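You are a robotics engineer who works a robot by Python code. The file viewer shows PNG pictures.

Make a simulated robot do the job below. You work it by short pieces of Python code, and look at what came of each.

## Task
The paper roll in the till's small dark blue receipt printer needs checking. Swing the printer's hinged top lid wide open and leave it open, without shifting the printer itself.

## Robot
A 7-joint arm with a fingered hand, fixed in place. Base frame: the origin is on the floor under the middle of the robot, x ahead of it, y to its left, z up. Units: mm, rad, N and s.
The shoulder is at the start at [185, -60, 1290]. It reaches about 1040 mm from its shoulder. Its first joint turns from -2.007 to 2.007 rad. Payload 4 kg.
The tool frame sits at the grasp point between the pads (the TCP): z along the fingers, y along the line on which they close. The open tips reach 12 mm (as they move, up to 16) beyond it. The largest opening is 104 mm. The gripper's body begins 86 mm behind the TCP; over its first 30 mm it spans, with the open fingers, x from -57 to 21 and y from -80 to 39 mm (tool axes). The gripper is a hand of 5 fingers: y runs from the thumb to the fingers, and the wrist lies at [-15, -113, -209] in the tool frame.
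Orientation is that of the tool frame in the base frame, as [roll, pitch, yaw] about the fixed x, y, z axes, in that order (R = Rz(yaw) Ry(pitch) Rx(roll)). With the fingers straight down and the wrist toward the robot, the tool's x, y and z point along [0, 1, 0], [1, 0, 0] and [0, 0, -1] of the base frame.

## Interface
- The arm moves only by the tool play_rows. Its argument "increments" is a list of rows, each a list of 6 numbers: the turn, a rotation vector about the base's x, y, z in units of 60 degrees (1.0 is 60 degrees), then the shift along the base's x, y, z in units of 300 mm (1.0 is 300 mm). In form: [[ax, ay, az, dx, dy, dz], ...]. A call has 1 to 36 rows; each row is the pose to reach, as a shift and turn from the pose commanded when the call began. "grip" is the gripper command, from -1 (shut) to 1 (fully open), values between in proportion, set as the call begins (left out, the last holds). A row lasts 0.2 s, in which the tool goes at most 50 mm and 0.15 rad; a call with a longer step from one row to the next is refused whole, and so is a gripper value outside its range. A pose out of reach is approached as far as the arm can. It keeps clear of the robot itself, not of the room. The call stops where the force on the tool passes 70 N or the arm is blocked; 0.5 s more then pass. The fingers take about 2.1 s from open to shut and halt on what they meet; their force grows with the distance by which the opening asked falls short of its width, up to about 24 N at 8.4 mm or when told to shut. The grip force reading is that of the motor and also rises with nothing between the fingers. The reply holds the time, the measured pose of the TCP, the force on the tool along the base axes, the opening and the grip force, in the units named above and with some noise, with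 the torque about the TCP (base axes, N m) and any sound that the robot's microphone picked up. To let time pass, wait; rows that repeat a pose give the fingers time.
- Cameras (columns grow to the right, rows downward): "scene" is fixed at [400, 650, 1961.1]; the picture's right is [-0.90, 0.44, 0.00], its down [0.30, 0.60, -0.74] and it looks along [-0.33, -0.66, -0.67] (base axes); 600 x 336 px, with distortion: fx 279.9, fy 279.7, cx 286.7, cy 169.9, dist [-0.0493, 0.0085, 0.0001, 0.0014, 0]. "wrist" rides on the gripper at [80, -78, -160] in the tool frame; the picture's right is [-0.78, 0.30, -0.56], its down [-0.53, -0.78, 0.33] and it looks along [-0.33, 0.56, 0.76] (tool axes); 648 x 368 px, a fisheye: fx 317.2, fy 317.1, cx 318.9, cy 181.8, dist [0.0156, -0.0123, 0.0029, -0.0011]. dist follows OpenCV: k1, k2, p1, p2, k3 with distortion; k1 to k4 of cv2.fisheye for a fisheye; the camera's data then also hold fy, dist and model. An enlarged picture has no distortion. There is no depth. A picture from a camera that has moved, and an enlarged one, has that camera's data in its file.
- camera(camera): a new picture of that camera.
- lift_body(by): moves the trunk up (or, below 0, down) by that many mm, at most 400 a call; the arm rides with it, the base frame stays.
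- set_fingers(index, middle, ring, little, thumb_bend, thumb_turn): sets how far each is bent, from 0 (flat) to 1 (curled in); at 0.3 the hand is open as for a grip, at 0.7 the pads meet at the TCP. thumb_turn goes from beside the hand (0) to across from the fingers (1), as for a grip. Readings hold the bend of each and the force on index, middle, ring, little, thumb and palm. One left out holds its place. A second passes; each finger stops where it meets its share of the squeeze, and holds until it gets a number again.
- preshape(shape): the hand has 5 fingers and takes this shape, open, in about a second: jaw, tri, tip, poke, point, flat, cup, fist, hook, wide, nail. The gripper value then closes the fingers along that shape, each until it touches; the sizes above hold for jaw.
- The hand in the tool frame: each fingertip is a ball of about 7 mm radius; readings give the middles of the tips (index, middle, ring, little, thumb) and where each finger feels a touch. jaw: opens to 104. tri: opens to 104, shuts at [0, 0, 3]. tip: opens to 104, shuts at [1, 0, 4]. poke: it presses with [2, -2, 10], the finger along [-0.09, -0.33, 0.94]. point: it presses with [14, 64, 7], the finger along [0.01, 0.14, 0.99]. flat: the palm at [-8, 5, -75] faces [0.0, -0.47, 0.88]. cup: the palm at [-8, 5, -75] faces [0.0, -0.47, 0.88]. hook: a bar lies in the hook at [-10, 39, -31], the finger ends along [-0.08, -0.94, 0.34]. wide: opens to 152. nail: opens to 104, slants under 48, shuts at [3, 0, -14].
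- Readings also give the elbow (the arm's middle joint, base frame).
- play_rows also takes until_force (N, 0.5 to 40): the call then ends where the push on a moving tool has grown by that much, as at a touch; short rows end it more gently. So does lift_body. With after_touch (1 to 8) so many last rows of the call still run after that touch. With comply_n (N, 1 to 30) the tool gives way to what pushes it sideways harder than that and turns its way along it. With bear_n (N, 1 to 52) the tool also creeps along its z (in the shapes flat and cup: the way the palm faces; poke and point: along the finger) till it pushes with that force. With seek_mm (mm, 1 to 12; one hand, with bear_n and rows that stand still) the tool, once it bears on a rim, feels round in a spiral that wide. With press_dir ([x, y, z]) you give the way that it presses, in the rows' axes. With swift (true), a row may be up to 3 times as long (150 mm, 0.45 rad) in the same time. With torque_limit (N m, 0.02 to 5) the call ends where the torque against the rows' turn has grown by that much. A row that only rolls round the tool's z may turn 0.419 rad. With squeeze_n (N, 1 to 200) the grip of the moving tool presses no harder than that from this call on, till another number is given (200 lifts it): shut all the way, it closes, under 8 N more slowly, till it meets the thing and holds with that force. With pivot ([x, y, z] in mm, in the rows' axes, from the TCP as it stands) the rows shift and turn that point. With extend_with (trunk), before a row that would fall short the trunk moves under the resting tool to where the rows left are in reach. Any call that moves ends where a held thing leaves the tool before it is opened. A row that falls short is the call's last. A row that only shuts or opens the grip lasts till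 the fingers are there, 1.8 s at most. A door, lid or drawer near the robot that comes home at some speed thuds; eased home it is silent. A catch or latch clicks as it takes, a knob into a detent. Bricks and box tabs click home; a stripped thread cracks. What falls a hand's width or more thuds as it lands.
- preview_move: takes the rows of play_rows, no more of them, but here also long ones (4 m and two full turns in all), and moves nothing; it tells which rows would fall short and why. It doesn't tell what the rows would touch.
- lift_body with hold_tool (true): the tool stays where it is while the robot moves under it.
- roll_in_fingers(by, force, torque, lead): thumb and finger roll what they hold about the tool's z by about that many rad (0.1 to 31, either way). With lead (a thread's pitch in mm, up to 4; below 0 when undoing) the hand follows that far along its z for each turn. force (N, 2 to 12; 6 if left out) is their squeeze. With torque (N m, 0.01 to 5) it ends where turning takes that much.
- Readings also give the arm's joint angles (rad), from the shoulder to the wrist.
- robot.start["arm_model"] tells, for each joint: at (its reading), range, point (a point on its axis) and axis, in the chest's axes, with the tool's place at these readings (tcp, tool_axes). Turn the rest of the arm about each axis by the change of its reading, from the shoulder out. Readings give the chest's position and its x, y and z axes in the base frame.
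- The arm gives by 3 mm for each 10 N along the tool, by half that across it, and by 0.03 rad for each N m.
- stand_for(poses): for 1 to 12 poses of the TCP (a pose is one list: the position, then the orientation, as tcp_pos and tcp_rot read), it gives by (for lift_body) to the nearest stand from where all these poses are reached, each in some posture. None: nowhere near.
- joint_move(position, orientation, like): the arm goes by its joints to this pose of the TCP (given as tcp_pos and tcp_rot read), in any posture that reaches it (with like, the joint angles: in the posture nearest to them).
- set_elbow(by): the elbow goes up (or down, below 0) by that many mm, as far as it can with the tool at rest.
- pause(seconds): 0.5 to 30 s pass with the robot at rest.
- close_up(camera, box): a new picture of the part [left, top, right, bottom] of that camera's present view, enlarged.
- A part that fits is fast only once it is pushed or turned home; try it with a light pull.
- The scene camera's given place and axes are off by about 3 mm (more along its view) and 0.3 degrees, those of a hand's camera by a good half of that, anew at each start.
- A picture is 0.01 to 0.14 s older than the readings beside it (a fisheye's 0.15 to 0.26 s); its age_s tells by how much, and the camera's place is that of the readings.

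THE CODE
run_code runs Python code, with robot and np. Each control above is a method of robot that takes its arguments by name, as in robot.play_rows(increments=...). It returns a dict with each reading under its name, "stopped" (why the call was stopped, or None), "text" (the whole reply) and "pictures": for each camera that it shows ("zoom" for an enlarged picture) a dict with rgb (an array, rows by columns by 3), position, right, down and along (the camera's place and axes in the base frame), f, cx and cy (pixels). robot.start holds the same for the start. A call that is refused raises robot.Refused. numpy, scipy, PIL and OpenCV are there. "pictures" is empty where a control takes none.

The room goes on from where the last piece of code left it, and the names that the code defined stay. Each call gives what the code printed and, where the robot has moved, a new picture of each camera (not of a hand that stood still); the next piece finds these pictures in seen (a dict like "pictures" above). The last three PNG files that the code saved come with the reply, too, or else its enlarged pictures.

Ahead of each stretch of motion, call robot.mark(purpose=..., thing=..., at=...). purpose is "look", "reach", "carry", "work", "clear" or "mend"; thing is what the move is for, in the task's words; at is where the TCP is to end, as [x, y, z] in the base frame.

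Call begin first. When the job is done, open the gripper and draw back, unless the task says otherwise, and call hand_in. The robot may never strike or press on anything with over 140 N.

Request:
begin()

```text
The code runs in /workdir/runs/start0.
time: 0.0
tcp_pos: [215.5, -535.2, 1497.0]
tcp_rot: [-3.141, -0.002, 1.572]
contact_force: [-0.3, -0.4, 0.3]
torque: [0.01, 0.0, 0.0]
grip_width: 103.6
grip_force: 0.2
shape: jaw
bend: [0.3, 0.3, 0.3, 0.3, 0.3, 0.97]
finger forces: [0.1, 0.0, 0.0, 0.1, 0.1, 0.0]
fingertips: [[5.5, 57.5, 2.8], [-11.6, 58.2, 3.3], [-28.6, 58.3, -0.4], [-43.2, 56.9, -19.4], [-0.2, -59.3, 1.8]]
joint angles: [1.62, 0.185, -0.148, 1.471, 0.66, 1.621, -1.778]
elbow: [173.1, -180.2, 1701.3]
trunk travel left (down, up): [-825.0, 85.0]
chest position: [187.6, -2.2, 1290.6]
chest axes: [[1.0, -0.0002, -0.001], [0.0002, 1.0, 0.0018], [0.001, -0.0018, 1.0]]
at 0 s; pictures: scene, wrist
```

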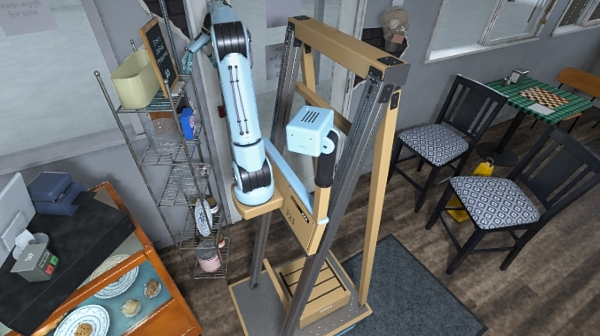

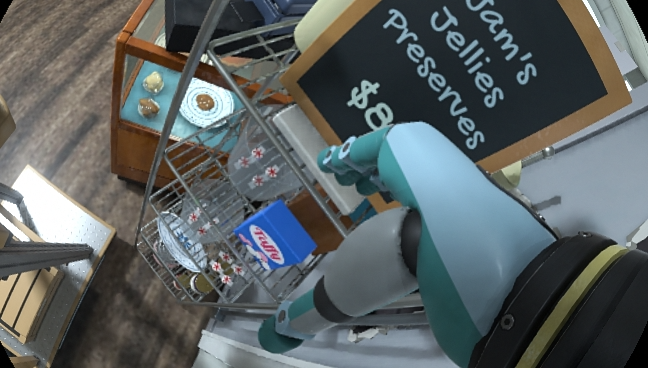

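```python
from PIL import Image
print(robot.start.keys())
for k,v in robot.start['pictures'].items():
    print(k,{a:b for a,b in v.items() if a!='rgb'})
print(robot.start['arm_model'])
z1=robot.close_up(camera='scene',box=[0,150,120,240])
z2=robot.close_up(camera='scene',box=[0,120,240,336])
z3=robot.close_up(camera='scene',box=[80,0,280,200])
for i,z in enumerate([z1,z2,z3]):
    p=z['pictures']['zoom'];print({a:b for a,b in p.items() if a!='rgb'},p['rgb'].shape)
    Image.fromarray(p['rgb']).save(f'z{i}.png')
```

```text
dict_keys(['stopped', 'text', 'time', 'tcp_pos', 'tcp_rot', 'contact_force', 'torque', 'grip_width', 'grip_force', 'shape', 'bend', 'finger forces', 'fingertips', 'joint angles', 'elbow', 'trunk travel left (down, up)', 'chest position', 'chest axes', 'pictures', 'arm_model'])
scene {'position': array([ 400. ,  650. , 1961.1]), 'right': array([-0.8967,  0.4426,  0.    ]), 'down': array([ 0.2977,  0.603 , -0.7401]), 'along': array([-0.3276, -0.6636, -0.6725]), 'f': 279.9, 'cx': 286.7, 'cy': 169.9, 'fy': 279.7, 'dist': array([-0.0493,  0.0085,  0.0001,  0.0014,  0.    ]), 'model': 'radial', 'age_s': 0.038}
wrist {'position': array([ 137. , -454.2, 1660.1]), 'right': array([ 0.2974, -0.7763,  0.5557]), 'down': array([-0.778 , -0.5345, -0.3304]), 'along': array([ 0.5536, -0.3341, -0.7628]), 'f': 317.2, 'cx': 318.9, 'cy': 181.8, 'fy': 317.1, 'dist': array([ 0.0156, -0.0123,  0.0029, -0.0011]), 'model': 'fisheye', 'age_s': 0.217}
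{'at': [1.62036, 0.18448, -0.14783, 1.47079, 0.65921, 1.62176, -1.77832], 'range': [[-1.95477, 1.95477], [-0.31416, 2.70526], [-2.56563, 2.56563], [0.03491, 2.56563], [-2.86234, 2.86234], [-2.00713, 2.00713], [-3.00197, 3.00197]], 'point': [[-1.2, -57.9, -99.6], [-1.3, -57.7, 0.4], [-2.6, -80.8, 125.5], [-13.4, -173.2, 410.2], [-36.5, -294.2, 440.4], [-86.3, -544.1, 419.7], [-44.2, -544.3, 363.8]], 'axis': [[0.001, -0.0018, -1.0], [0.9988, -0.0495, 0.0011], [-0.0101, -0.1815, 0.9833], [0.9807, -0.1936, -0.0257], [-0.1951, -0.9775, -0.0808], [0.7811, -0.2047, 0.59], [0.6024, -0.0021, -0.7982]], 'slides': [False, False, False, False, False, False, False], 'tcp': [27.3, -529.7, 210.5], 'tool_axes': [[0.0002, 1.0, -0.0025], [1.0, -0.0002, 0.0007], [0.0007, -0.0025, -1.0]]}
{'position': array([ 400. ,  650. , 1961.1]), 'right': array([-0.8967,  0.4426,  0.    ]), 'down': array([ 0.2977,  0.603 , -0.7401]), 'along': array([-0.3276, -0.6636, -0.6725]), 'f': 979.4, 'cx': 1126.7, 'cy': 73.2, 'age_s': 0.038} (332, 600, 3)
{'position': array([ 400. ,  650. , 1961.1]), 'right': array([-0.8967,  0.4426,  0.    ]), 'down': array([ 0.2977,  0.603 , -0.7401]), 'along': array([-0.3276, -0.6636, -0.6725]), 'f': 405.2, 'cx': 485.1, 'cy': 76.0, 'age_s': 0.038} (332, 600, 3)
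{'position': array([ 400. ,  650. , 1961.1]), 'right': array([-0.8967,  0.4426,  0.    ]), 'down': array([ 0.2977,  0.603 , -0.7401]), 'along': array([-0.3276, -0.6636, -0.6725]), 'f': 445.3, 'cx': 477.3, 'cy': 282.6, 'age_s': 0.038} (332, 600, 3)
at 0 s; pictures: z0.png, z1.png, z2.png
```

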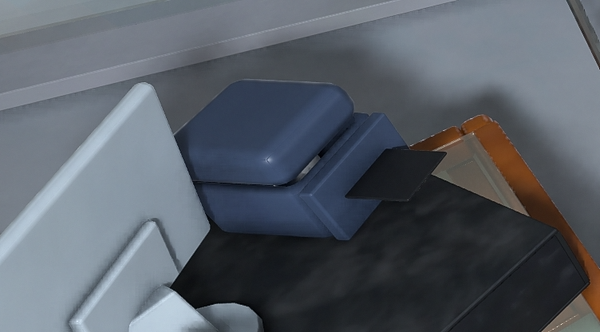

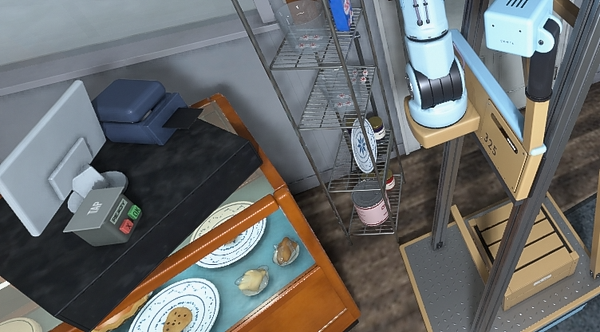

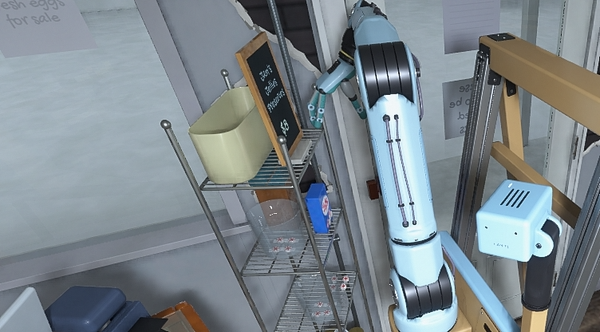

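```python
import cv2
from scipy.spatial.transform import Rotation as Ro
def ray(p,u,v):
    if 'dist' in p:
        K=np.array([[p['f'],0,p['cx']],[0,p['fy'],p['cy']],[0,0,1.]])
        pt=np.array([[[u,v]]],float)
        if p['model']=='fisheye': x,y=cv2.fisheye.undistortPoints(pt,K,np.array(p['dist']))[0,0]
        else: x,y=cv2.undistortPoints(pt,K,np.array(p['dist']))[0,0]
    else: x,y=(u-p['cx'])/p['f'],(v-p['cy'])/p['f']
    d=p['right']*x+p['down']*y+p['along']
    return np.array(p['position']),d/np.linalg.norm(d)
def proj(p,X):
    X=np.atleast_2d(np.array(X,float))-p['position']
    c=np.stack([X@p['right'],X@p['down'],X@p['along']],1)
    if 'dist' in p:
        K=np.array([[p['f'],0,p['cx']],[0,p['fy'],p['cy']],[0,0,1.]])
        if p['model']=='fisheye': return cv2.fisheye.projectPoints(c[None],np.zeros(3),np.zeros(3),K,np.array(p['dist']))[0][0]
        return cv2.projectPoints(c,np.zeros(3),np.zeros(3),K,np.array(p['dist']))[0][:,0]
    return np.stack([c[:,0]/c[:,2]*p['f']+p['cx'],c[:,1]/c[:,2]*p['f']+p['cy']],1)
def tri(*rs):
    A=np.zeros((3,3));b=np.zeros(3)
    for o,d in rs:
        M=np.eye(3)-np.outer(d,d);A+=M;b+=M@o
    X=np.linalg.solve(A,b)
    return X.round(1),[round(float(np.linalg.norm(np.cross(X-o,d))),1) for o,d in rs]
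def atz(p,u,v,z):
    o,d=ray(p,u,v);return (o+d*(z-o[2])/d[2]).round(1)
def zoom(cam,box,name,scale=2):
    p=robot.close_up(camera=cam,box=box)['pictures']['zoom']
    q=dict(p)
    im=Image.fromarray(p['rgb']);im=im.resize((im.width*scale,im.height*scale),Image.LANCZOS)
    q['rgb']=np.array(im);q['f']=p['f']*scale;q['cx']=(p['cx']+.5)*scale-.5;q['cy']=(p['cy']+.5)*scale-.5
    im.save(name+'.png');return q
S1=zoom('scene',[10,160,110,216],'s1')
W1=zoom('wrist',[130,0,370,135],'w1')
S2=zoom('scene',[0,160,200,300],'s2')
```

```text
at 0 s; pictures: s1.png, w1.png, s2.png
```

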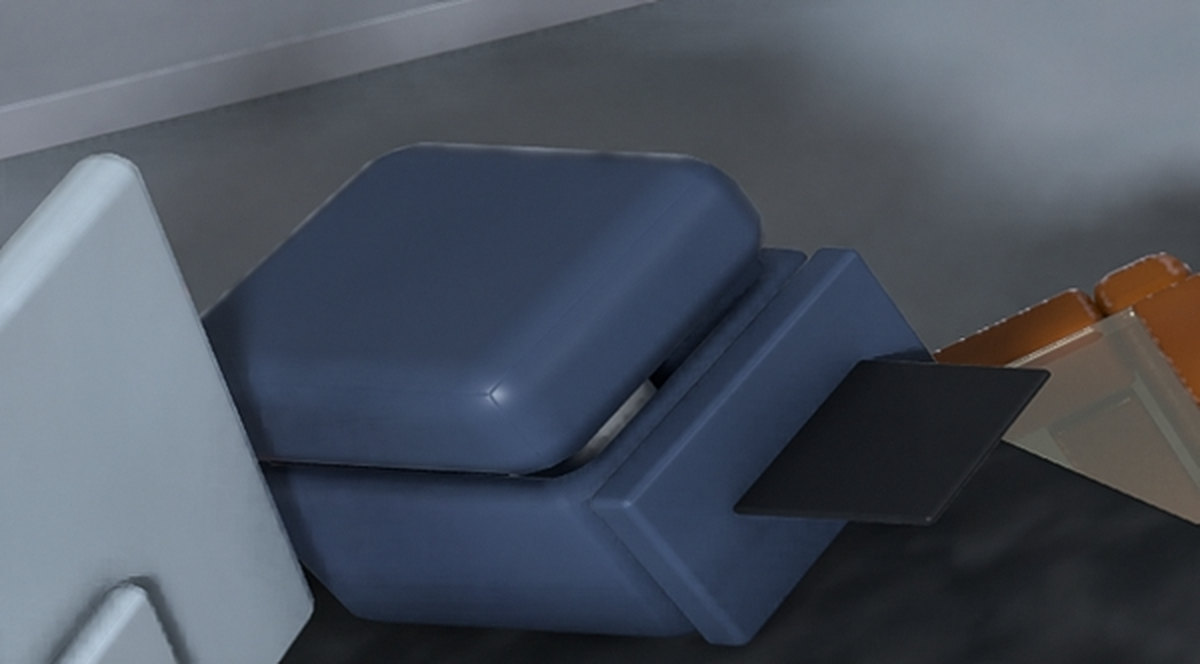

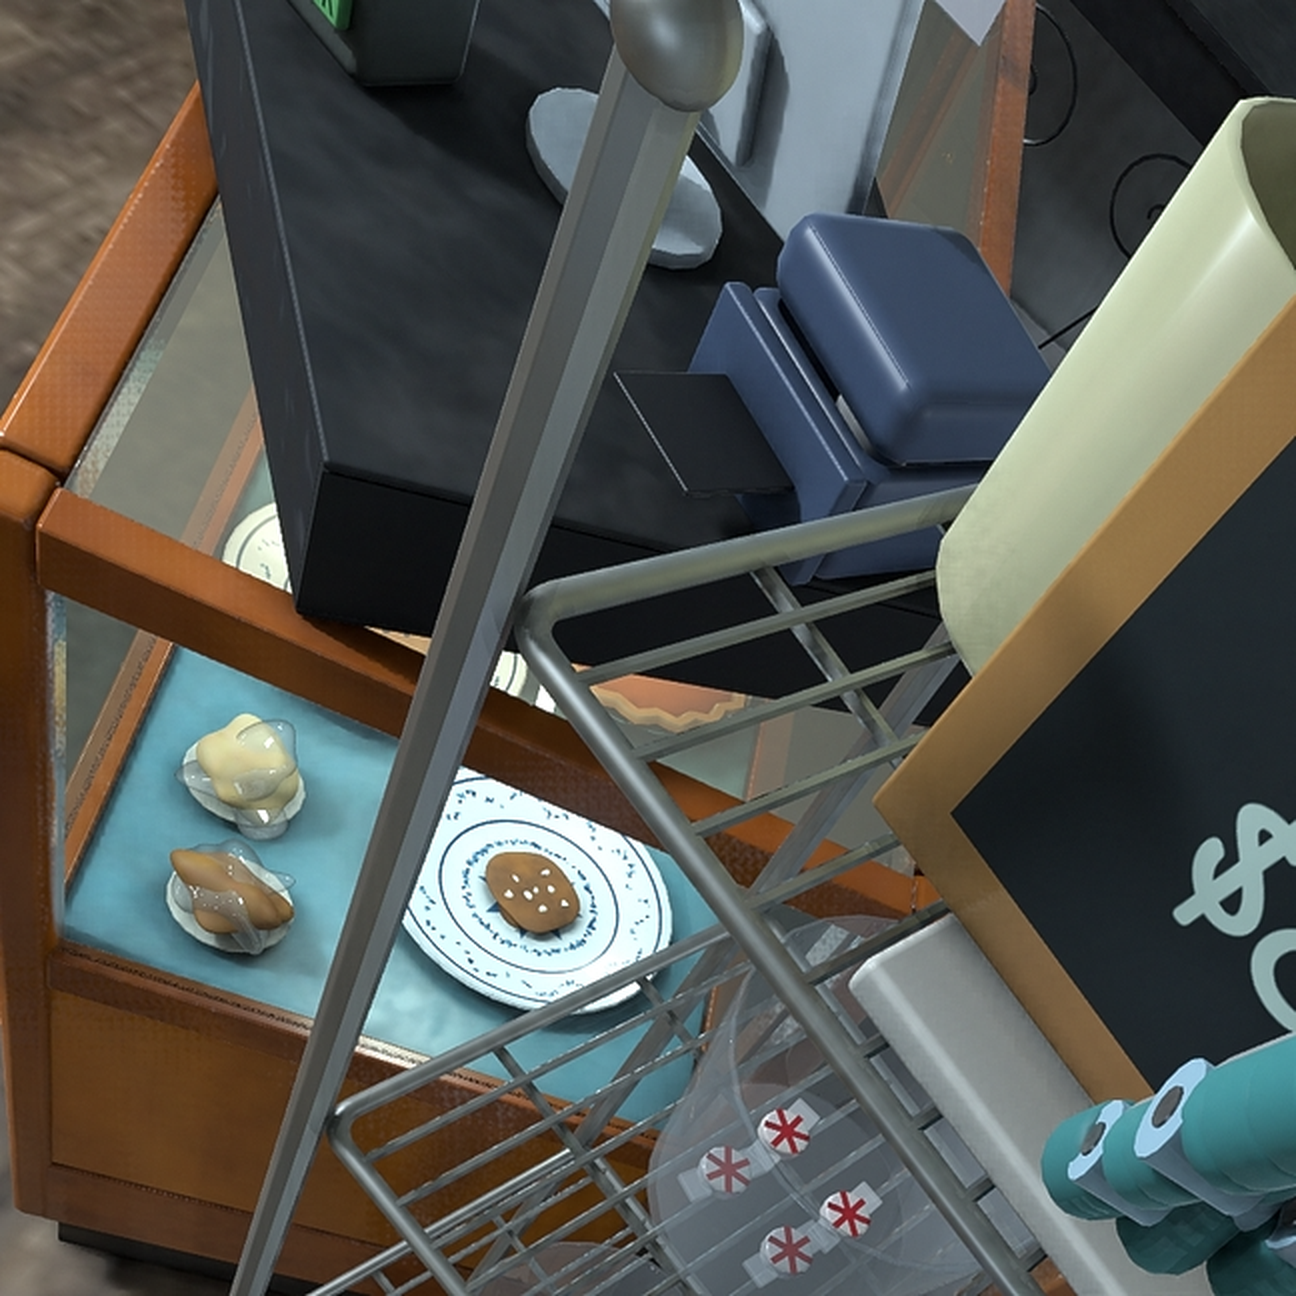

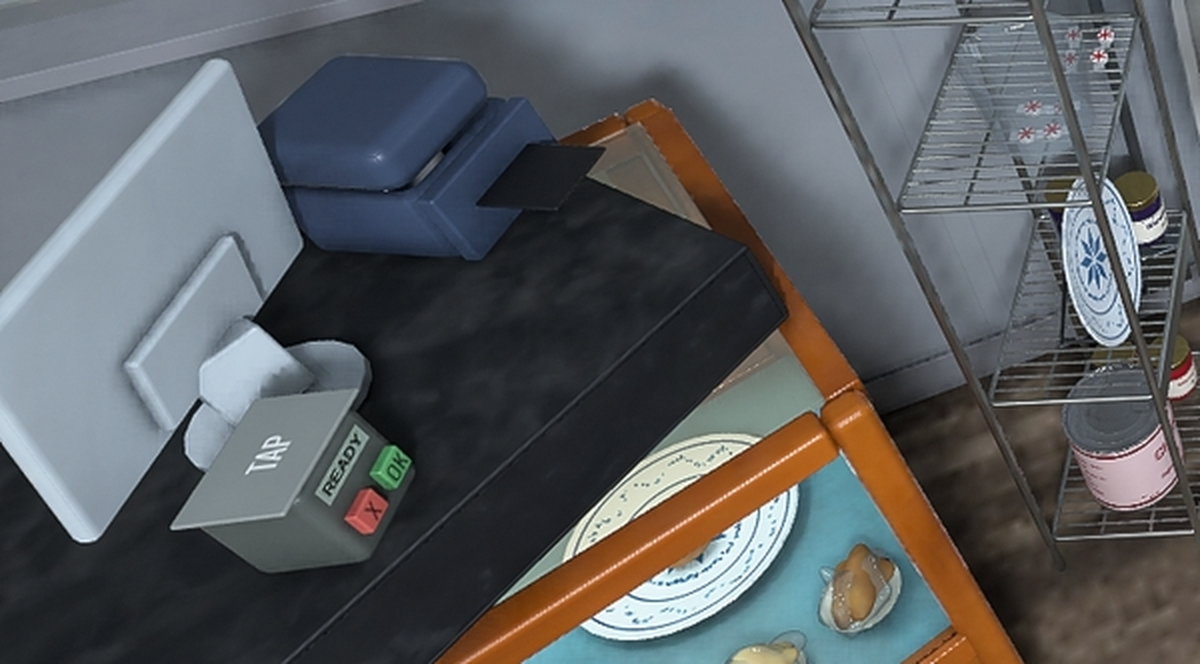

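```python
pairs={'tray near(+y)':((930,523),(614,373)),'tray far':((1048,371),(686,493)),'tray root near':((735,511),(724,375)),
'front top near':((622,507),(730,284)),'front top far':((853,251),(855,486)),'lid corner near':((492,395),(806,220)),
}
for k,(a,b) in pairs.items(): print(k,tri(ray(S1,*a),ray(W1,*b)))
print('drawer corner',tri(ray(S2,748,248),ray(W1,326,462)))
print('drawer corner low',tri(ray(S2,788,316),ray(W1,298,610)))
print('counter corner',tri(ray(S2,850,400),ray(W1,20,460)))
W2=zoom('wrist',[235,0,315,55],'w2')
S3=zoom('scene',[80,0,260,150],'s3')
W3=zoom('wrist',[100,0,648,368],'w3')
```

```text
tray near(+y) (array([ 777.5, -278.7, 1176.9]), [0.8, 0.8])
tray far (array([ 742.5, -337.9, 1177.5]), [0.2, 0.2])
tray root near (array([ 835.8, -312.7, 1177.3]), [0.4, 0.4])
front top near (array([ 852.4, -294.2, 1207.7]), [0.9, 0.9])
front top far (array([ 793.6, -397.9, 1206.9]), [1.5, 1.5])
lid corner near (array([ 867.7, -311. , 1251.9]), [0.8, 0.8])
drawer corner (array([ 653.7, -214.3, 1132.3]), [0.9, 0.9])
drawer corner low (array([ 654.7, -214.6, 1036.6]), [0.1, 0.1])
counter corner (array([ 618.3,  -99.1, 1043.1]), [5.6, 5.6])
at 0 s; pictures: w2.png, s3.png, w3.png
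```

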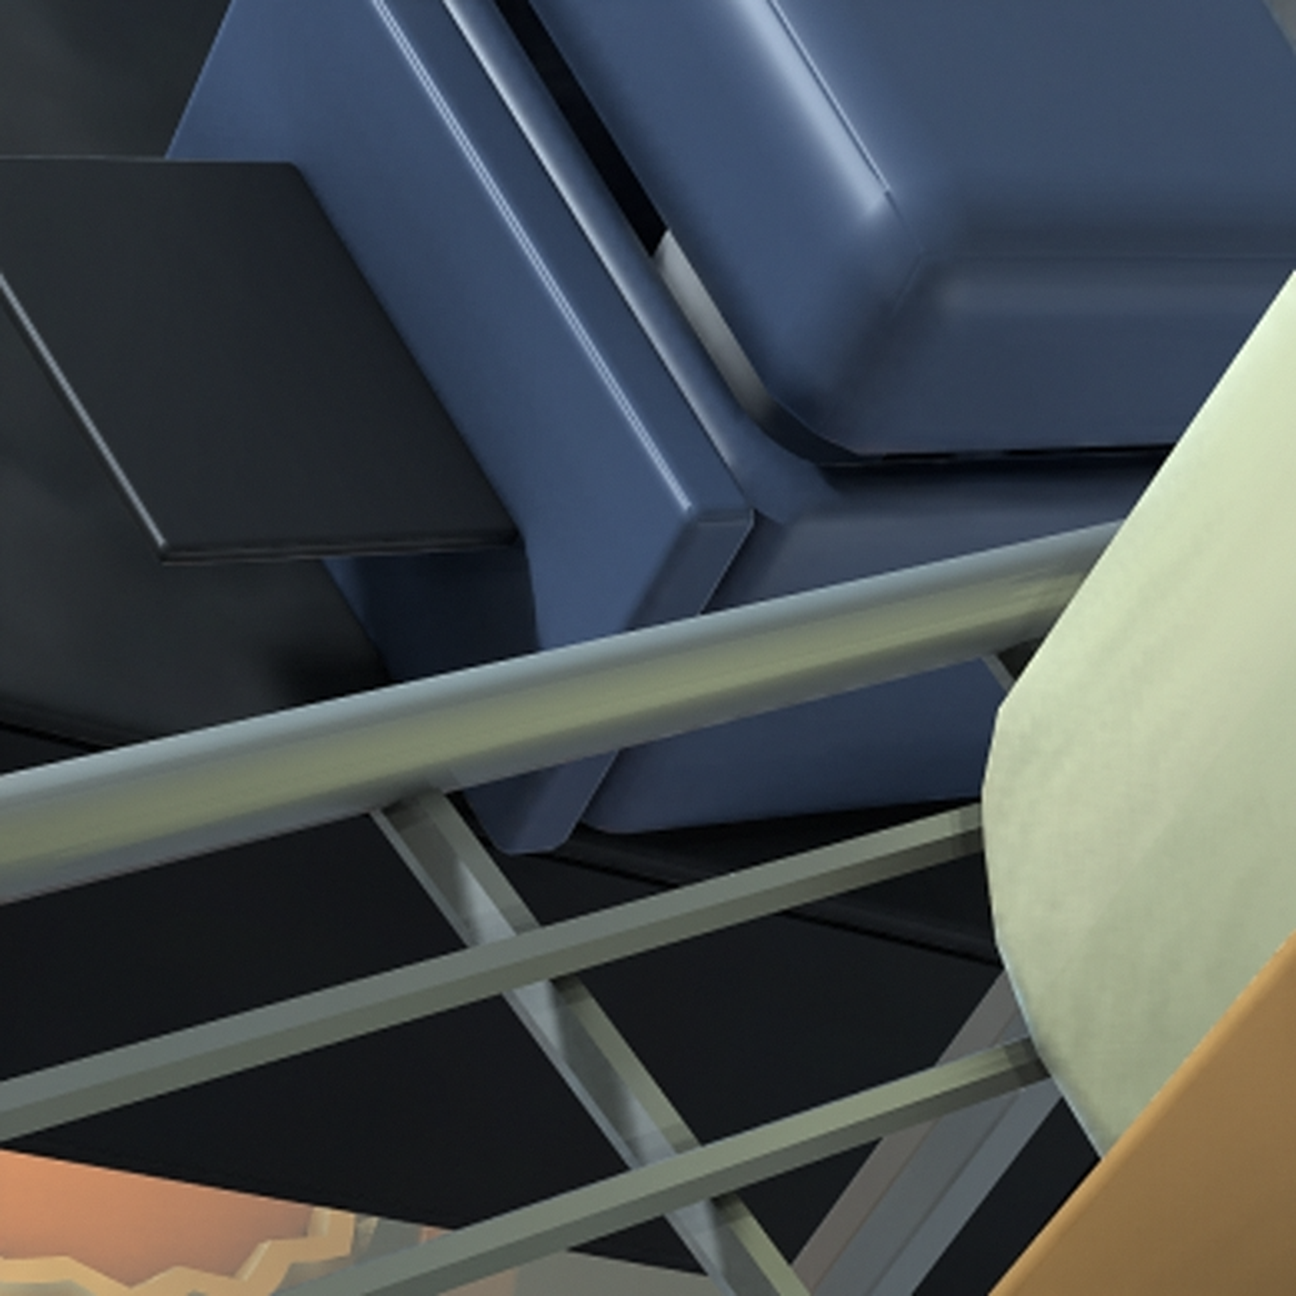

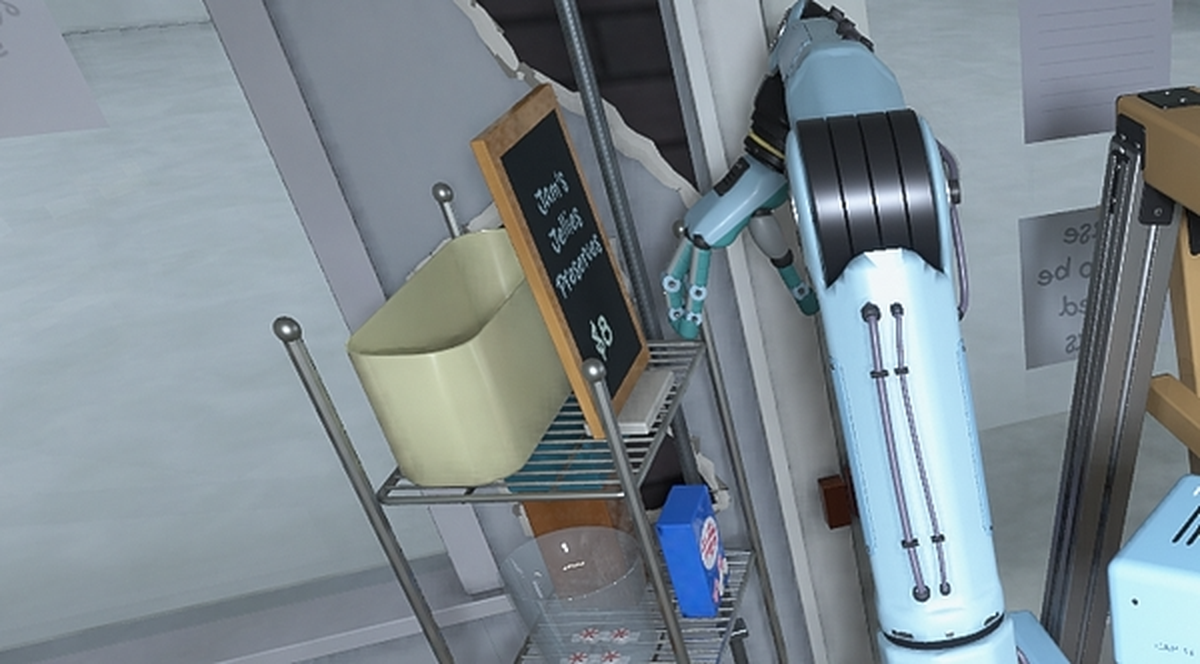

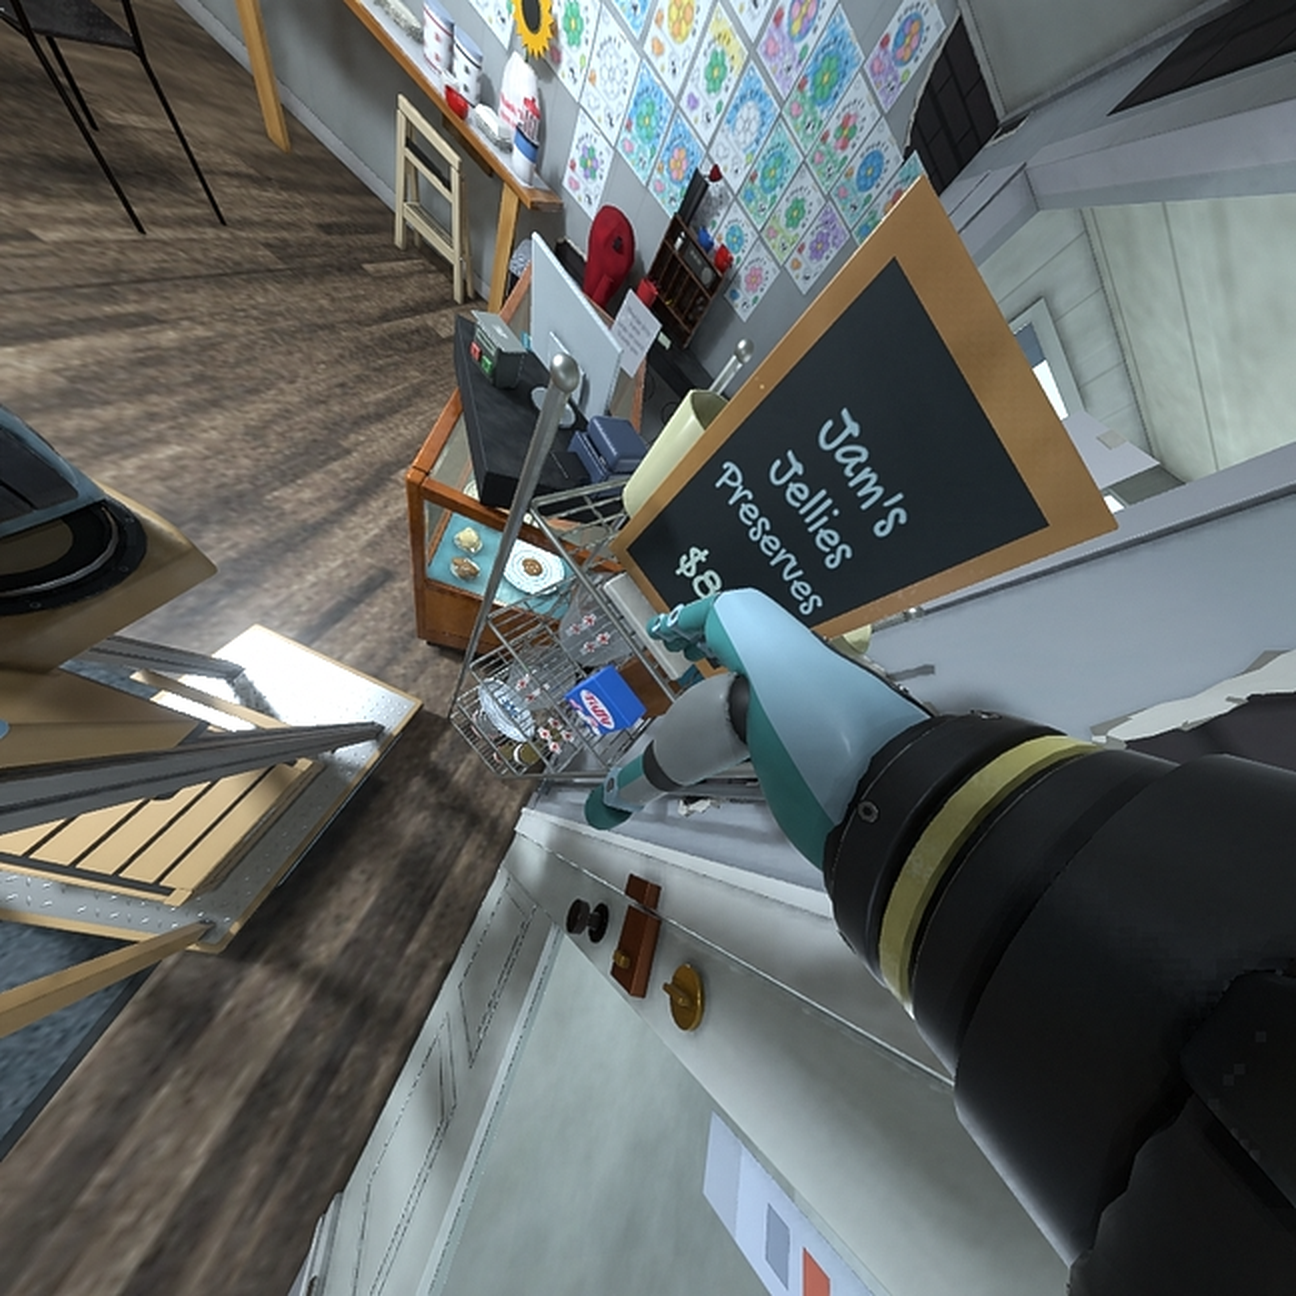

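```python
print('ball front',tri(ray(S3,594,369),ray(W3,563,372)))
print('ball back',tri(ray(S3,287,329),ray(W3,742,350)))
print('board top near',tri(ray(S3,473,143),ray(W3,921,178)))
print('board top far',tri(ray(S3,548,86),ray(W3,1116,526)))
print('board low near',tri(ray(S3,604,436),ray(W3,612,545)))
print('shelf corner',tri(ray(S3,626,496),ray(W3,532,503)))
print('screen top right',tri(ray(S2,218,62),ray(W3,620,350)))
print('screen low right',tri(ray(S2,302,244),ray(W1,800,250)))
print('screen top left',tri(ray(S2,-10,320),ray(W3,533,234)))
# printer frame
O=np.array([823.,-346.,1132.]);
ey=np.array([852.4-793.6,-294.2+397.9,0]);ey/=np.linalg.norm(ey)
print(np.degrees(np.arctan2(ey[1],ey[0])), np.degrees(np.arctan2(-312.7+278.7,835.8-777.5)))
yaw=np.radians(-30.);ex=np.array([np.cos(yaw),np.sin(yaw),0]);ey=np.array([-np.sin(yaw),np.cos(yaw),0]);ez=np.array([0,0,1.])
Rp=np.stack([ex,ey,ez],1)
def P(a,b,c): return O+Rp@np.array([a,b,c],float)
def loc(X): return (Rp.T@(np.array(X)-O)).round(1)
def onpl(p,u,v,ax,val):
    o,d=ray(p,u,v);o=Rp.T@(o-O);d=Rp.T@d
    return (o+d*(val-o[ax])/d[ax]).round(1)
for k,(a,b) in pairs.items(): print(k,loc(tri(ray(S1,*a),ray(W1,*b))[0]))
print('lid bottom edge near',[onpl(S1,*q,1,58) for q in [(265,461),(530,473),(360,618),(690,635),(730,645)]])
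print('lid top',[onpl(S1,*q,2,124) for q in [(420,143),(690,155),(205,318),(480,370),(240,360)]])
print('lid top w',[onpl(W1,*q,2,124) for q in [(815,213),(955,230),(1045,370),(915,395)]])
print('lid bottom w',[onpl(W1,*q,1,-58) for q in [(900,465),(990,458),(805,582)]])
print(loc([400,650,1961.1]),loc(W1['position']),loc([185,-60,1290]))
W4=zoom('wrist',[260,0,340,30],'w4')
```

```text
ball front (array([ 371.7, -379.8, 1536.7]), [0.6, 0.6])
ball back (array([ 583.1, -469.2, 1576.2]), [0.5, 0.5])
board top near (array([ 405. , -480.5, 1691.2]), [2.3, 2.3])
board top far (array([ 329. , -643.5, 1690.7]), [2.9, 2.9])
board low near (array([ 379.2, -471.8, 1436. ]), [2.0, 2.0])
shelf corner (array([ 378.2, -387.8, 1415.4]), [1.6, 1.6])
screen top right (array([ 896.6, -298.6, 1373.6]), [0.4, 0.4])
screen low right (array([ 940.8, -301. , 1197.8]), [0.7, 0.7])
screen top left (array([ 952.6,  -80.4, 1381.2]), [3.6, 3.6])
60.445885342261604 -30.250326265566844
tray near(+y) [-73.1  35.5  44.9]
tray far [-73.8 -33.2  45.5]
tray root near [-5.6 35.2 45.3]
front top near [-0.4 59.6 75.7]
front top far [  0.5 -59.6  74.9]
lid corner near [ 21.2  52.7 119.9]
lid bottom edge near [array([113.2,  58. ,  87.2]), array([23.3, 58. , 88. ]), array([134.3,  58. ,   5.2]), array([16.6, 58. ,  5.7]), array([ 5. , 58. ,  1.2])]
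lid top [array([122.6, -53.3, 124. ]), array([ 26.5, -53.5, 124. ]), array([130.9,  30.6, 124. ]), array([ 26.2,  46.7, 124. ]), array([105.3,  47.5, 124. ])]
lid top w [array([ 26.3,  53.5, 124. ]), array([126.3,  53.3, 124. ]), array([130.3, -34.7, 124. ]), array([ 18.5, -51.1, 124. ])]
lid bottom w [array([ 27.5, -58. ,  87. ]), array([ 94.6, -58. ,  89.4]), array([  8.7, -58. ,   4.2])]
[-864.3  651.1  829.1] [-540.  -436.7  528.1] [-695.5  -71.3  158. ]
at 0 s; pictures: w4.png
```

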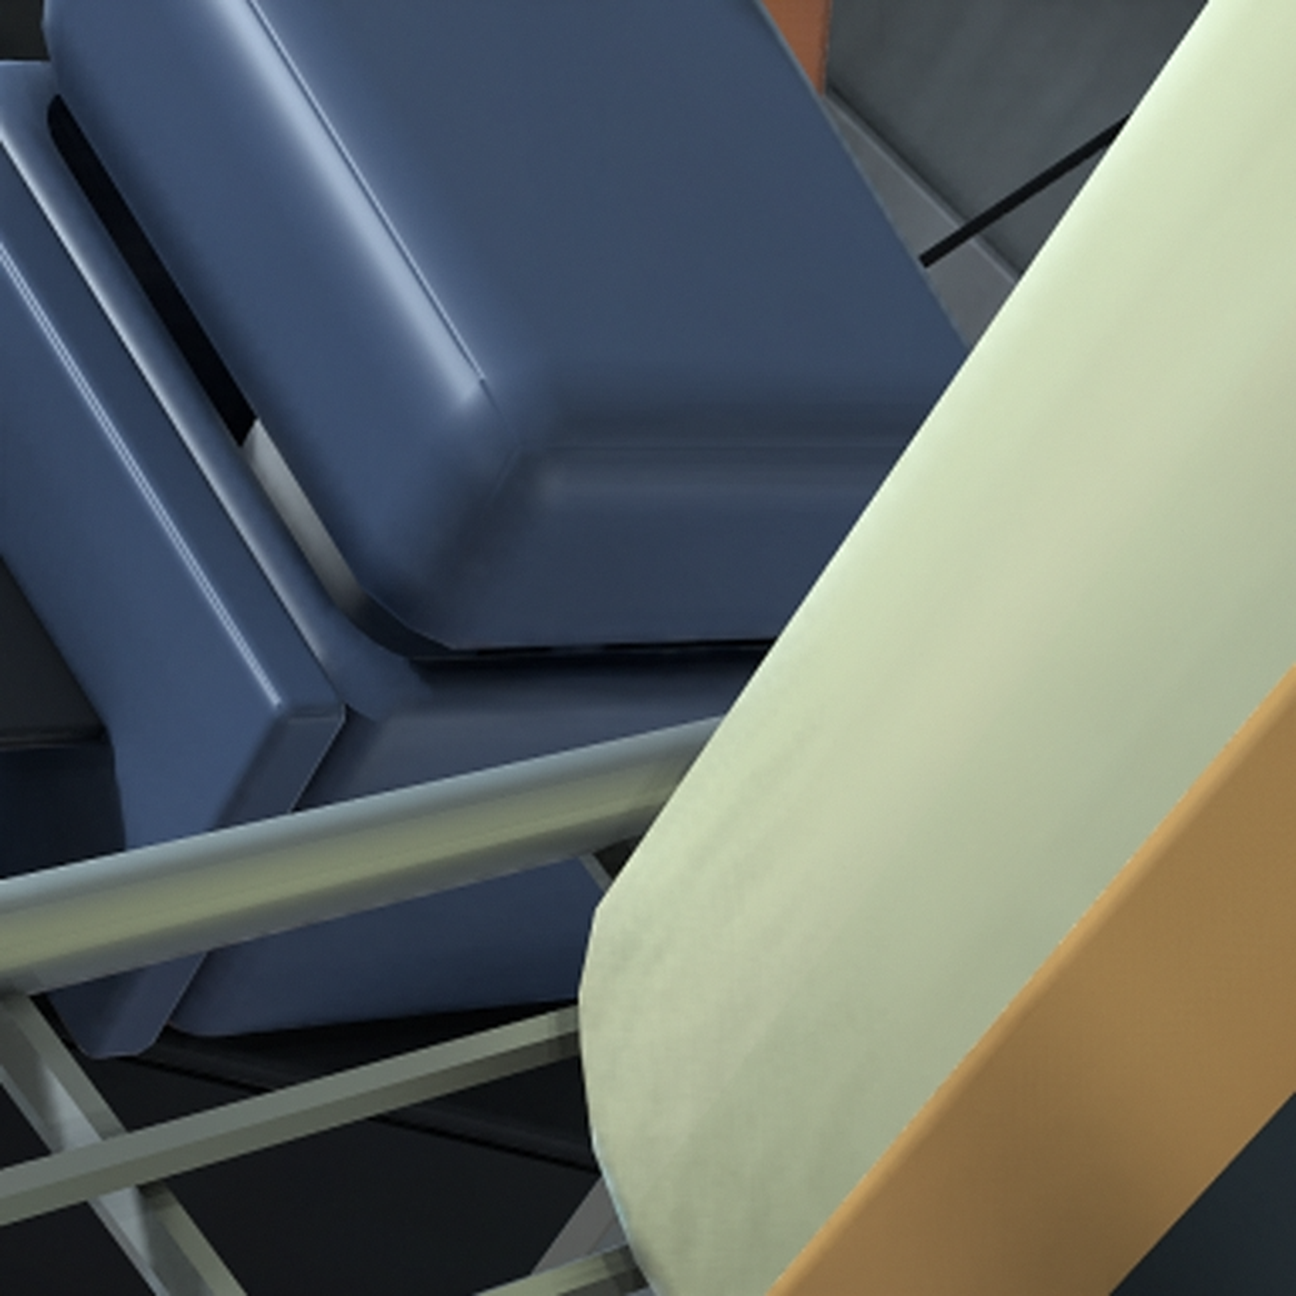

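```python
from scipy.spatial.transform import Slerp
from scipy.interpolate import CubicSpline
last=robot.start
def Rof(r): return Ro.from_euler('xyz',r['tcp_rot']).as_matrix()
ft=np.array([0,.8822,.471]);nt=np.array([0,-.471,.8822])
def Rhand(p):
    p=np.radians(p);f=np.cos(p)*ex-np.sin(p)*ez;n=-np.sin(p)*ex-np.cos(p)*ez
    Rm=np.stack([ey,f,n],1)@np.stack([[1,0,0],ft,nt],1).T
    return Ro.from_matrix(Rm).as_matrix()
tip=np.array([-11,106,-19.])
cmd_p=np.array(last['tcp_pos']);cmd_R=Rof(last)
def rows_of(poses):
    return [list(Ro.from_matrix(R@cmd_R.T).as_rotvec()/np.radians(60))+list((np.array(p)-cmd_p)/300) for p,R in poses]
R1=Rhand(12);p1=P(-60,-5,118)-R1@tip
print(p1,loc(p1),Ro.from_matrix(R1).as_euler('xyz'))
way=np.array([cmd_p,[215,-420,1545],[270,-265,1560],[420,-185,1490],[575,-215,1335],p1])
s=np.r_[0,np.cumsum(np.linalg.norm(np.diff(way,axis=0),axis=1))];cs=CubicSpline(s,way,bc_type='natural')
N=28;t=np.arange(1,N+1)/N
v=np.minimum(1,np.minimum((np.arange(N)+1)/3,(N-np.arange(N))/4));u=np.cumsum(v)/v.sum()
# the hand yaws with the arm's swing and pitches to its working slant on the way
sl=Slerp([0,.45,1],Ro.from_matrix([cmd_R,Ro.from_euler('z',-35,degrees=True).as_matrix()@cmd_R,R1]))
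path=[(cs(x*s[-1]),sl(min(x,1)).as_matrix()) for x in u]
def segd(X,a,b):
    a=np.array(a,float);b=np.array(b,float);t=np.clip((X-a)@(b-a)/((b-a)@(b-a)),0,1);return np.linalg.norm(X-a-t[:,None]*(b-a),axis=1).min()
obs={'post':([372,-380,0],[372,-380,1545]),'post2':([583,-469,0],[583,-469,1585]),'board':([379,-472,1436],[405,-480,1691]),'board2':([303,-635,1436],[329,-643,1691]),'shelf':([378,-388,1415],[590,-478,1415]),'shelff':([378,-388,1415],[260,-660,1415])}
hand=np.array([[x,y,z] for x in(-58,24) for y in(-68,0,74) for z in(-129,-60,11)]+[[110,-78,-160],[80,-78,-160],[-60,-113,-209],[-15,-113,-209]])
for p,R in path:
    X=p+hand@R.T;w=p+R@[-15,-113,-209]
    print(p.round(),w.round(),round(np.linalg.norm(w-[185,-60,1290])),{k:round(segd(X,*o)) for k,o in obs.items()})
print(robot.preview_move(increments=rows_of(path))['text'])
```

```text
[ 690.4014207  -262.51597132 1202.35418145] [-156.6    6.    70.4] [2.86063957 0.         1.04719755]
[ 215. -525. 1502.] [ 102. -538. 1711.] 643 {'post': 147, 'post2': 296, 'board': 99, 'board2': 56, 'shelf': 163, 'shelff': 76}
[ 214. -504. 1512.] [ 100. -514. 1721.] 631 {'post': 133, 'post2': 294, 'board': 97, 'board2': 75, 'shelf': 157, 'shelff': 87}
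[ 213. -473. 1526.] [  99. -476. 1735.] 615 {'post': 113, 'post2': 294, 'board': 99, 'board2': 104, 'shelf': 150, 'shelff': 104}
[ 214. -441. 1538.] [ 100. -438. 1747.] 599 {'post': 95, 'post2': 295, 'board': 108, 'board2': 133, 'shelf': 148, 'shelff': 120}
[ 216. -407. 1549.] [ 103. -399. 1758.] 583 {'post': 81, 'post2': 297, 'board': 112, 'board2': 162, 'shelf': 149, 'shelff': 135}
[ 222. -373. 1556.] [ 109. -359. 1765.] 566 {'post': 73, 'post2': 300, 'board': 114, 'board2': 193, 'shelf': 153, 'shelff': 147}
[ 231. -339. 1561.] [ 119. -319. 1770.] 549 {'post': 75, 'post2': 303, 'board': 121, 'board2': 223, 'shelf': 159, 'shelff': 155}
[ 244. -307. 1563.] [ 133. -280. 1772.] 533 {'post': 81, 'post2': 302, 'board': 132, 'board2': 252, 'shelf': 162, 'shelff': 158}
[ 261. -277. 1562.] [ 152. -244. 1771.] 516 {'post': 70, 'post2': 299, 'board': 143, 'board2': 279, 'shelf': 157, 'shelff': 157}
[ 283. -251. 1557.] [ 176. -212. 1766.] 500 {'post': 67, 'post2': 293, 'board': 155, 'board2': 302, 'shelf': 151, 'shelff': 151}
[ 309. -229. 1548.] [ 204. -185. 1757.] 484 {'post': 70, 'post2': 284, 'board': 165, 'board2': 323, 'shelf': 146, 'shelff': 146}
[ 337. -212. 1537.] [ 235. -162. 1746.] 470 {'post': 79, 'post2': 274, 'board': 175, 'board2': 341, 'shelf': 141, 'shelff': 141}
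[ 367. -198. 1522.] [ 264. -145. 1730.] 455 {'post': 95, 'post2': 261, 'board': 186, 'board2': 359, 'shelf': 140, 'shelff': 140}
[ 397. -189. 1505.] [ 290. -135. 1710.] 440 {'post': 114, 'post2': 247, 'board': 199, 'board2': 376, 'shelf': 144, 'shelff': 144}
[ 426. -184. 1485.] [ 315. -128. 1688.] 425 {'post': 135, 'post2': 233, 'board': 212, 'board2': 392, 'shelf': 149, 'shelff': 152}
[ 454. -183. 1464.] [ 339. -125. 1665.] 410 {'post': 154, 'post2': 220, 'board': 224, 'board2': 404, 'shelf': 154, 'shelff': 162}
[ 479. -185. 1441.] [ 361. -126. 1639.] 396 {'post': 165, 'post2': 208, 'board': 233, 'board2': 413, 'shelf': 157, 'shelff': 170}
[ 503. -190. 1417.] [ 381. -129. 1612.] 383 {'post': 173, 'post2': 196, 'board': 242, 'board2': 421, 'shelf': 161, 'shelff': 177}
[ 526. -196. 1392.] [ 401. -135. 1584.] 372 {'post': 180, 'post2': 185, 'board': 251, 'board2': 428, 'shelf': 167, 'shelff': 187}
[ 549. -204. 1366.] [ 419. -141. 1556.] 363 {'post': 185, 'post2': 176, 'board': 258, 'board2': 435, 'shelf': 169, 'shelff': 191}
[ 571. -213. 1340.] [ 438. -149. 1527.] 358 {'post': 188, 'post2': 168, 'board': 262, 'board2': 441, 'shelf': 169, 'shelff': 194}
[ 592. -222. 1315.] [ 456. -157. 1498.] 355 {'post': 192, 'post2': 164, 'board': 267, 'board2': 445, 'shelf': 172, 'shelff': 196}
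[ 614. -231. 1289.] [ 474. -164. 1470.] 356 {'post': 194, 'post2': 163, 'board': 272, 'board2': 450, 'shelf': 173, 'shelff': 201}
[ 636. -240. 1264.] [ 493. -172. 1442.] 361 {'post': 195, 'post2': 166, 'board': 276, 'board2': 456, 'shelf': 174, 'shelff': 201}
[ 658. -249. 1240.] [ 511. -180. 1414.] 369 {'post': 199, 'post2': 169, 'board': 276, 'board2': 456, 'shelf': 177, 'shelff': 202}
[ 674. -256. 1221.] [ 525. -186. 1393.] 377 {'post': 202, 'post2': 172, 'board': 279, 'board2': 458, 'shelf': 183, 'shelff': 206}
[ 685. -260. 1209.] [ 534. -190. 1379.] 383 {'post': 205, 'post2': 174, 'board': 282, 'board2': 460, 'shelf': 189, 'shelff': 211}
[ 690. -263. 1202.] [ 539. -192. 1372.] 386 {'post': 207, 'post2': 175, 'board': 284, 'board2': 461, 'shelf': 192, 'shelff': 213}
would fall short: row 7, 8, 9, 10, 11, 12, 13, 14, 15, 16, 17, 18, 19, 20, 21, 22, 23, 24, 25, 26, 27, 28 (row 7: joint 2 at its end (1 is at the shoulder); short by 15.0 mm and 0.017 rad; another posture of the arm reaches the last pose; with extend_with the robot looks for a place from which the rows are in reach)
fingertips at the last pose, as now bent (base frame): [[741.0, -284.0, 1217.0], [733.0, -299.0, 1217.0], [724.0, -313.0, 1221.0], [710.0, -323.0, 1238.0], [640.0, -233.0, 1186.0]]
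at 0 s; pictures: scene, wrist
```

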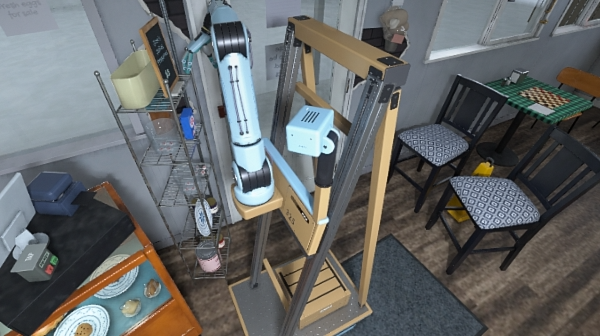

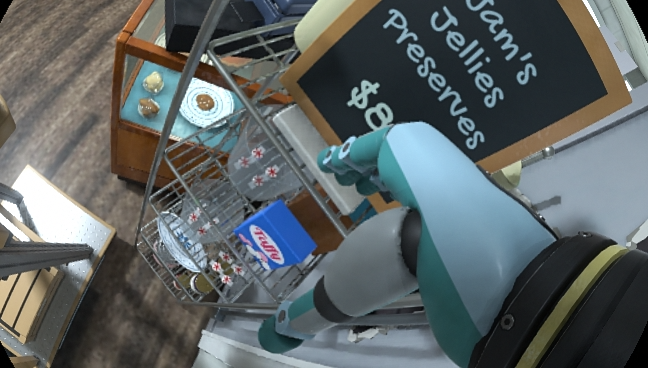

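```python
from scipy.optimize import least_squares
am=robot.start['arm_model'];q0=np.array(am['at']);rng=np.array(am['range'])
C=np.array(last['chest position']);CA=np.array(last['chest axes']).T
def fk(q):
    R=np.eye(3);t=np.zeros(3);pts=[]
    for i in range(7):
        a=np.array(am['axis'][i]);a=a/np.linalg.norm(a);p=np.array(am['point'][i])
        pts.append(C+CA@(R@p+t))
        Ri=Ro.from_rotvec(a*(q[i]-q0[i])).as_matrix()
        t=R@(p-Ri@p)+t;R=R@Ri
    return C+CA@(R@np.array(am['tcp'])+t),CA@R@np.array(am['tool_axes']).T,np.array(pts)
def ik(p,R,q,w=3.):
    def f(x):
        a,b,_=fk(x);return np.r_[a-p,300*Ro.from_matrix(b@R.T).as_rotvec(),w*(x-q)]
    r=least_squares(f,np.clip(q,rng[:,0]+1e-3,rng[:,1]-1e-3),bounds=(rng[:,0],rng[:,1]));return r.x,np.linalg.norm(r.fun[:6])
print(fk(q0)[0],fk(q0)[2].round())
def mk(way,yaws,N=30):
    way=np.array(way,float)
    s=np.r_[0,np.cumsum(np.linalg.norm(np.diff(way,axis=0),axis=1))];cs=CubicSpline(s,way,bc_type='natural')
    v=np.minimum(1,np.minimum((np.arange(N)+1)/3,(N-np.arange(N))/4));u=np.cumsum(v)/v.sum()
    sl=Slerp(s/s[-1],Ro.from_matrix(yaws))
    return [(cs(x*s[-1]),sl(min(x,1)).as_matrix()) for x in u]
def rz(a): return Ro.from_euler('z',a,degrees=True).as_matrix()
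def check(path,q):
    for p,R in path:
        q,e=ik(p,R,q);pts=fk(q)[2]
        X=p+hand@R.T;L=np.vstack([np.linspace(pts[1],pts[3],8),np.linspace(pts[3],pts[5],8)])
        print(p.round(),q.round(2),round(e,1),'elb',pts[3].round(),'hand',min((round(segd(X,*o)),k) for k,o in obs.items()),'arm',min(round(segd(L,*o)) for k,o in obs.items()))
    return q
Rs=cmd_R
def blend(a): return Slerp([0,1],Ro.from_matrix([Rs,R1]))(a).as_matrix()
path=mk([cmd_p,[240,-450,1580],[340,-340,1625],[500,-240,1560],[620,-235,1380],p1],[Rs,blend(.15),blend(.4),blend(.7),blend(.9),R1],N=28)
qe=check(path,q0)
print(robot.preview_move(increments=rows_of(path))['text'])
```

```text
[ 215.00456 -532.28436 1500.11924] [[ 186.  -60. 1191.]
 [ 186.  -60. 1291.]
 [ 185.  -83. 1416.]
 [ 175. -176. 1701.]
 [ 151. -297. 1731.]
 [ 102. -547. 1709.]
 [ 144. -547. 1653.]]
[ 217. -527. 1506.] [ 1.62  0.17 -0.15  1.47  0.66  1.63 -1.77] 0.0 elb [ 175. -171. 1702.] hand (54, 'board2') arm 249
[ 220. -511. 1523.] [ 1.62  0.13 -0.15  1.49  0.67  1.64 -1.74] 0.0 elb [ 176. -153. 1706.] hand (69, 'board2') arm 258
[ 225. -487. 1548.] [ 1.61  0.07 -0.15  1.5   0.67  1.66 -1.69] 0.0 elb [ 177. -127. 1711.] hand (89, 'board') arm 274
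[ 234. -462. 1570.] [ 1.61  0.   -0.14  1.51  0.68  1.68 -1.63] 0.0 elb [ 179. -101. 1715.] hand (88, 'board') arm 291
[ 247. -437. 1589.] [ 1.6  -0.06 -0.13  1.54  0.69  1.68 -1.56] 0.0 elb [ 181.  -73. 1717.] hand (73, 'post') arm 302
[ 266. -412. 1604.] [ 1.59 -0.13 -0.1   1.57  0.7   1.66 -1.49] 0.0 elb [ 182.  -45. 1717.] hand (63, 'board') arm 299
[ 288. -387. 1616.] [ 1.57 -0.2  -0.06  1.6   0.71  1.63 -1.41] 0.0 elb [ 184.  -16. 1715.] hand (48, 'board') arm 294
[ 314. -363. 1622.] [ 1.57 -0.26 -0.02  1.65  0.72  1.59 -1.33] 0.0 elb [ 185.   11. 1711.] hand (49, 'board') arm 289
[ 341. -339. 1625.] [ 1.5  -0.31  0.    1.68  0.72  1.53 -1.24] 3.3 elb [ 180.   33. 1707.] hand (66, 'board') arm 283
[ 369. -317. 1623.] [ 1.38 -0.31  0.    1.67  0.69  1.47 -1.12] 21.7 elb [ 169.   31. 1707.] hand (70, 'post') arm 267
[ 398. -296. 1617.] [ 1.24 -0.31  0.    1.68  0.64  1.39 -0.99] 36.9 elb [ 156.   28. 1707.] hand (69, 'post') arm 251
[ 427. -277. 1607.] [ 1.09 -0.31  0.    1.7   0.57  1.29 -0.86] 48.0 elb [ 143.   23. 1707.] hand (80, 'post') arm 239
[ 455. -261. 1593.] [ 0.94 -0.31  0.    1.74  0.49  1.17 -0.71] 54.5 elb [ 131.   15. 1707.] hand (88, 'post') arm 236
[ 482. -247. 1575.] [ 0.79 -0.31  0.    1.79  0.39  1.03 -0.57] 56.1 elb [ 121.    6. 1707.] hand (104, 'post') arm 241
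[ 507. -238. 1554.] [ 0.67 -0.31  0.    1.86  0.3   0.89 -0.42] 52.6 elb [ 113.   -2. 1707.] hand (124, 'post') arm 253
[ 530. -231. 1529.] [ 0.58 -0.31  0.    1.95  0.21  0.76 -0.3 ] 44.1 elb [ 108.   -9. 1707.] hand (142, 'post') arm 249
[ 552. -228. 1502.] [ 0.51 -0.31  0.    2.04  0.13  0.62 -0.19] 32.1 elb [ 105.  -15. 1707.] hand (155, 'post') arm 241
[ 571. -227. 1473.] [ 0.46 -0.31  0.    2.13  0.05  0.48 -0.07] 16.6 elb [ 103.  -19. 1707.] hand (162, 'post2') arm 234
[ 589. -229. 1442.] [ 0.5  -0.31  0.06  2.22  0.02  0.35 -0.02] 0.0 elb [ 107.  -14. 1707.] hand (164, 'post2') arm 230
[ 606. -231. 1410.] [ 0.56 -0.25  0.13  2.26 -0.02  0.24  0.05] 0.0 elb [ 133.  -20. 1712.] hand (166, 'post2') arm 227
[ 621. -235. 1378.] [ 0.7  -0.19  0.28  2.3  -0.08  0.12  0.14] 0.1 elb [ 162.  -26. 1715.] hand (167, 'post2') arm 228
[ 635. -240. 1346.] [ 1.04 -0.13  0.62  2.33 -0.09  0.02  0.18] 0.2 elb [ 196.  -30. 1716.] hand (170, 'post2') arm 232
[ 648. -244. 1314.] [ 1.74 -0.09  1.32  2.35  0.06 -0.09  0.05] 0.4 elb [ 229.  -39. 1714.] hand (171, 'post2') arm 236
[ 661. -249. 1282.] [ 1.28  0.12  0.97  2.36  0.79 -0.29 -0.74] 0.3 elb [ 238. -119. 1710.] hand (173, 'post2') arm 223
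[ 673. -254. 1250.] [ 1.21  0.25  0.94  2.36  0.78 -0.43 -0.76] 0.0 elb [ 262. -169. 1696.] hand (174, 'post2') arm 205
[ 682. -258. 1226.] [ 1.17  0.35  0.92  2.36  0.75 -0.53 -0.76] 0.0 elb [ 281. -202. 1681.] hand (174, 'post2') arm 185
[ 687. -261. 1210.] [ 1.14  0.41  0.91  2.35  0.73 -0.59 -0.76] 0.0 elb [ 294. -221. 1670.] hand (175, 'post2') arm 173
[ 690. -263. 1202.] [ 1.13  0.44  0.9   2.35  0.72 -0.62 -0.76] 0.0 elb [ 301. -231. 1664.] hand (175, 'post2') arm 164
would fall short: row 9, 10, 11, 12, 13, 14, 15, 16, 17, 18, 19, 20, 21, 22, 23, 24, 25, 26, 27, 28 (row 9: joint 2 at its end (1 is at the shoulder); short by 9.0 mm and 0.017 rad; another posture of the arm reaches the last pose; with extend_with the robot looks for a place from which the rows are in reach)
fingertips at the last pose, as now bent (base frame): [[741.0, -284.0, 1217.0], [733.0, -299.0, 1217.0], [724.0, -313.0, 1221.0], [710.0, -323.0, 1238.0], [640.0, -233.0, 1186.0]]
at 0 s; pictures: scene, wrist
```

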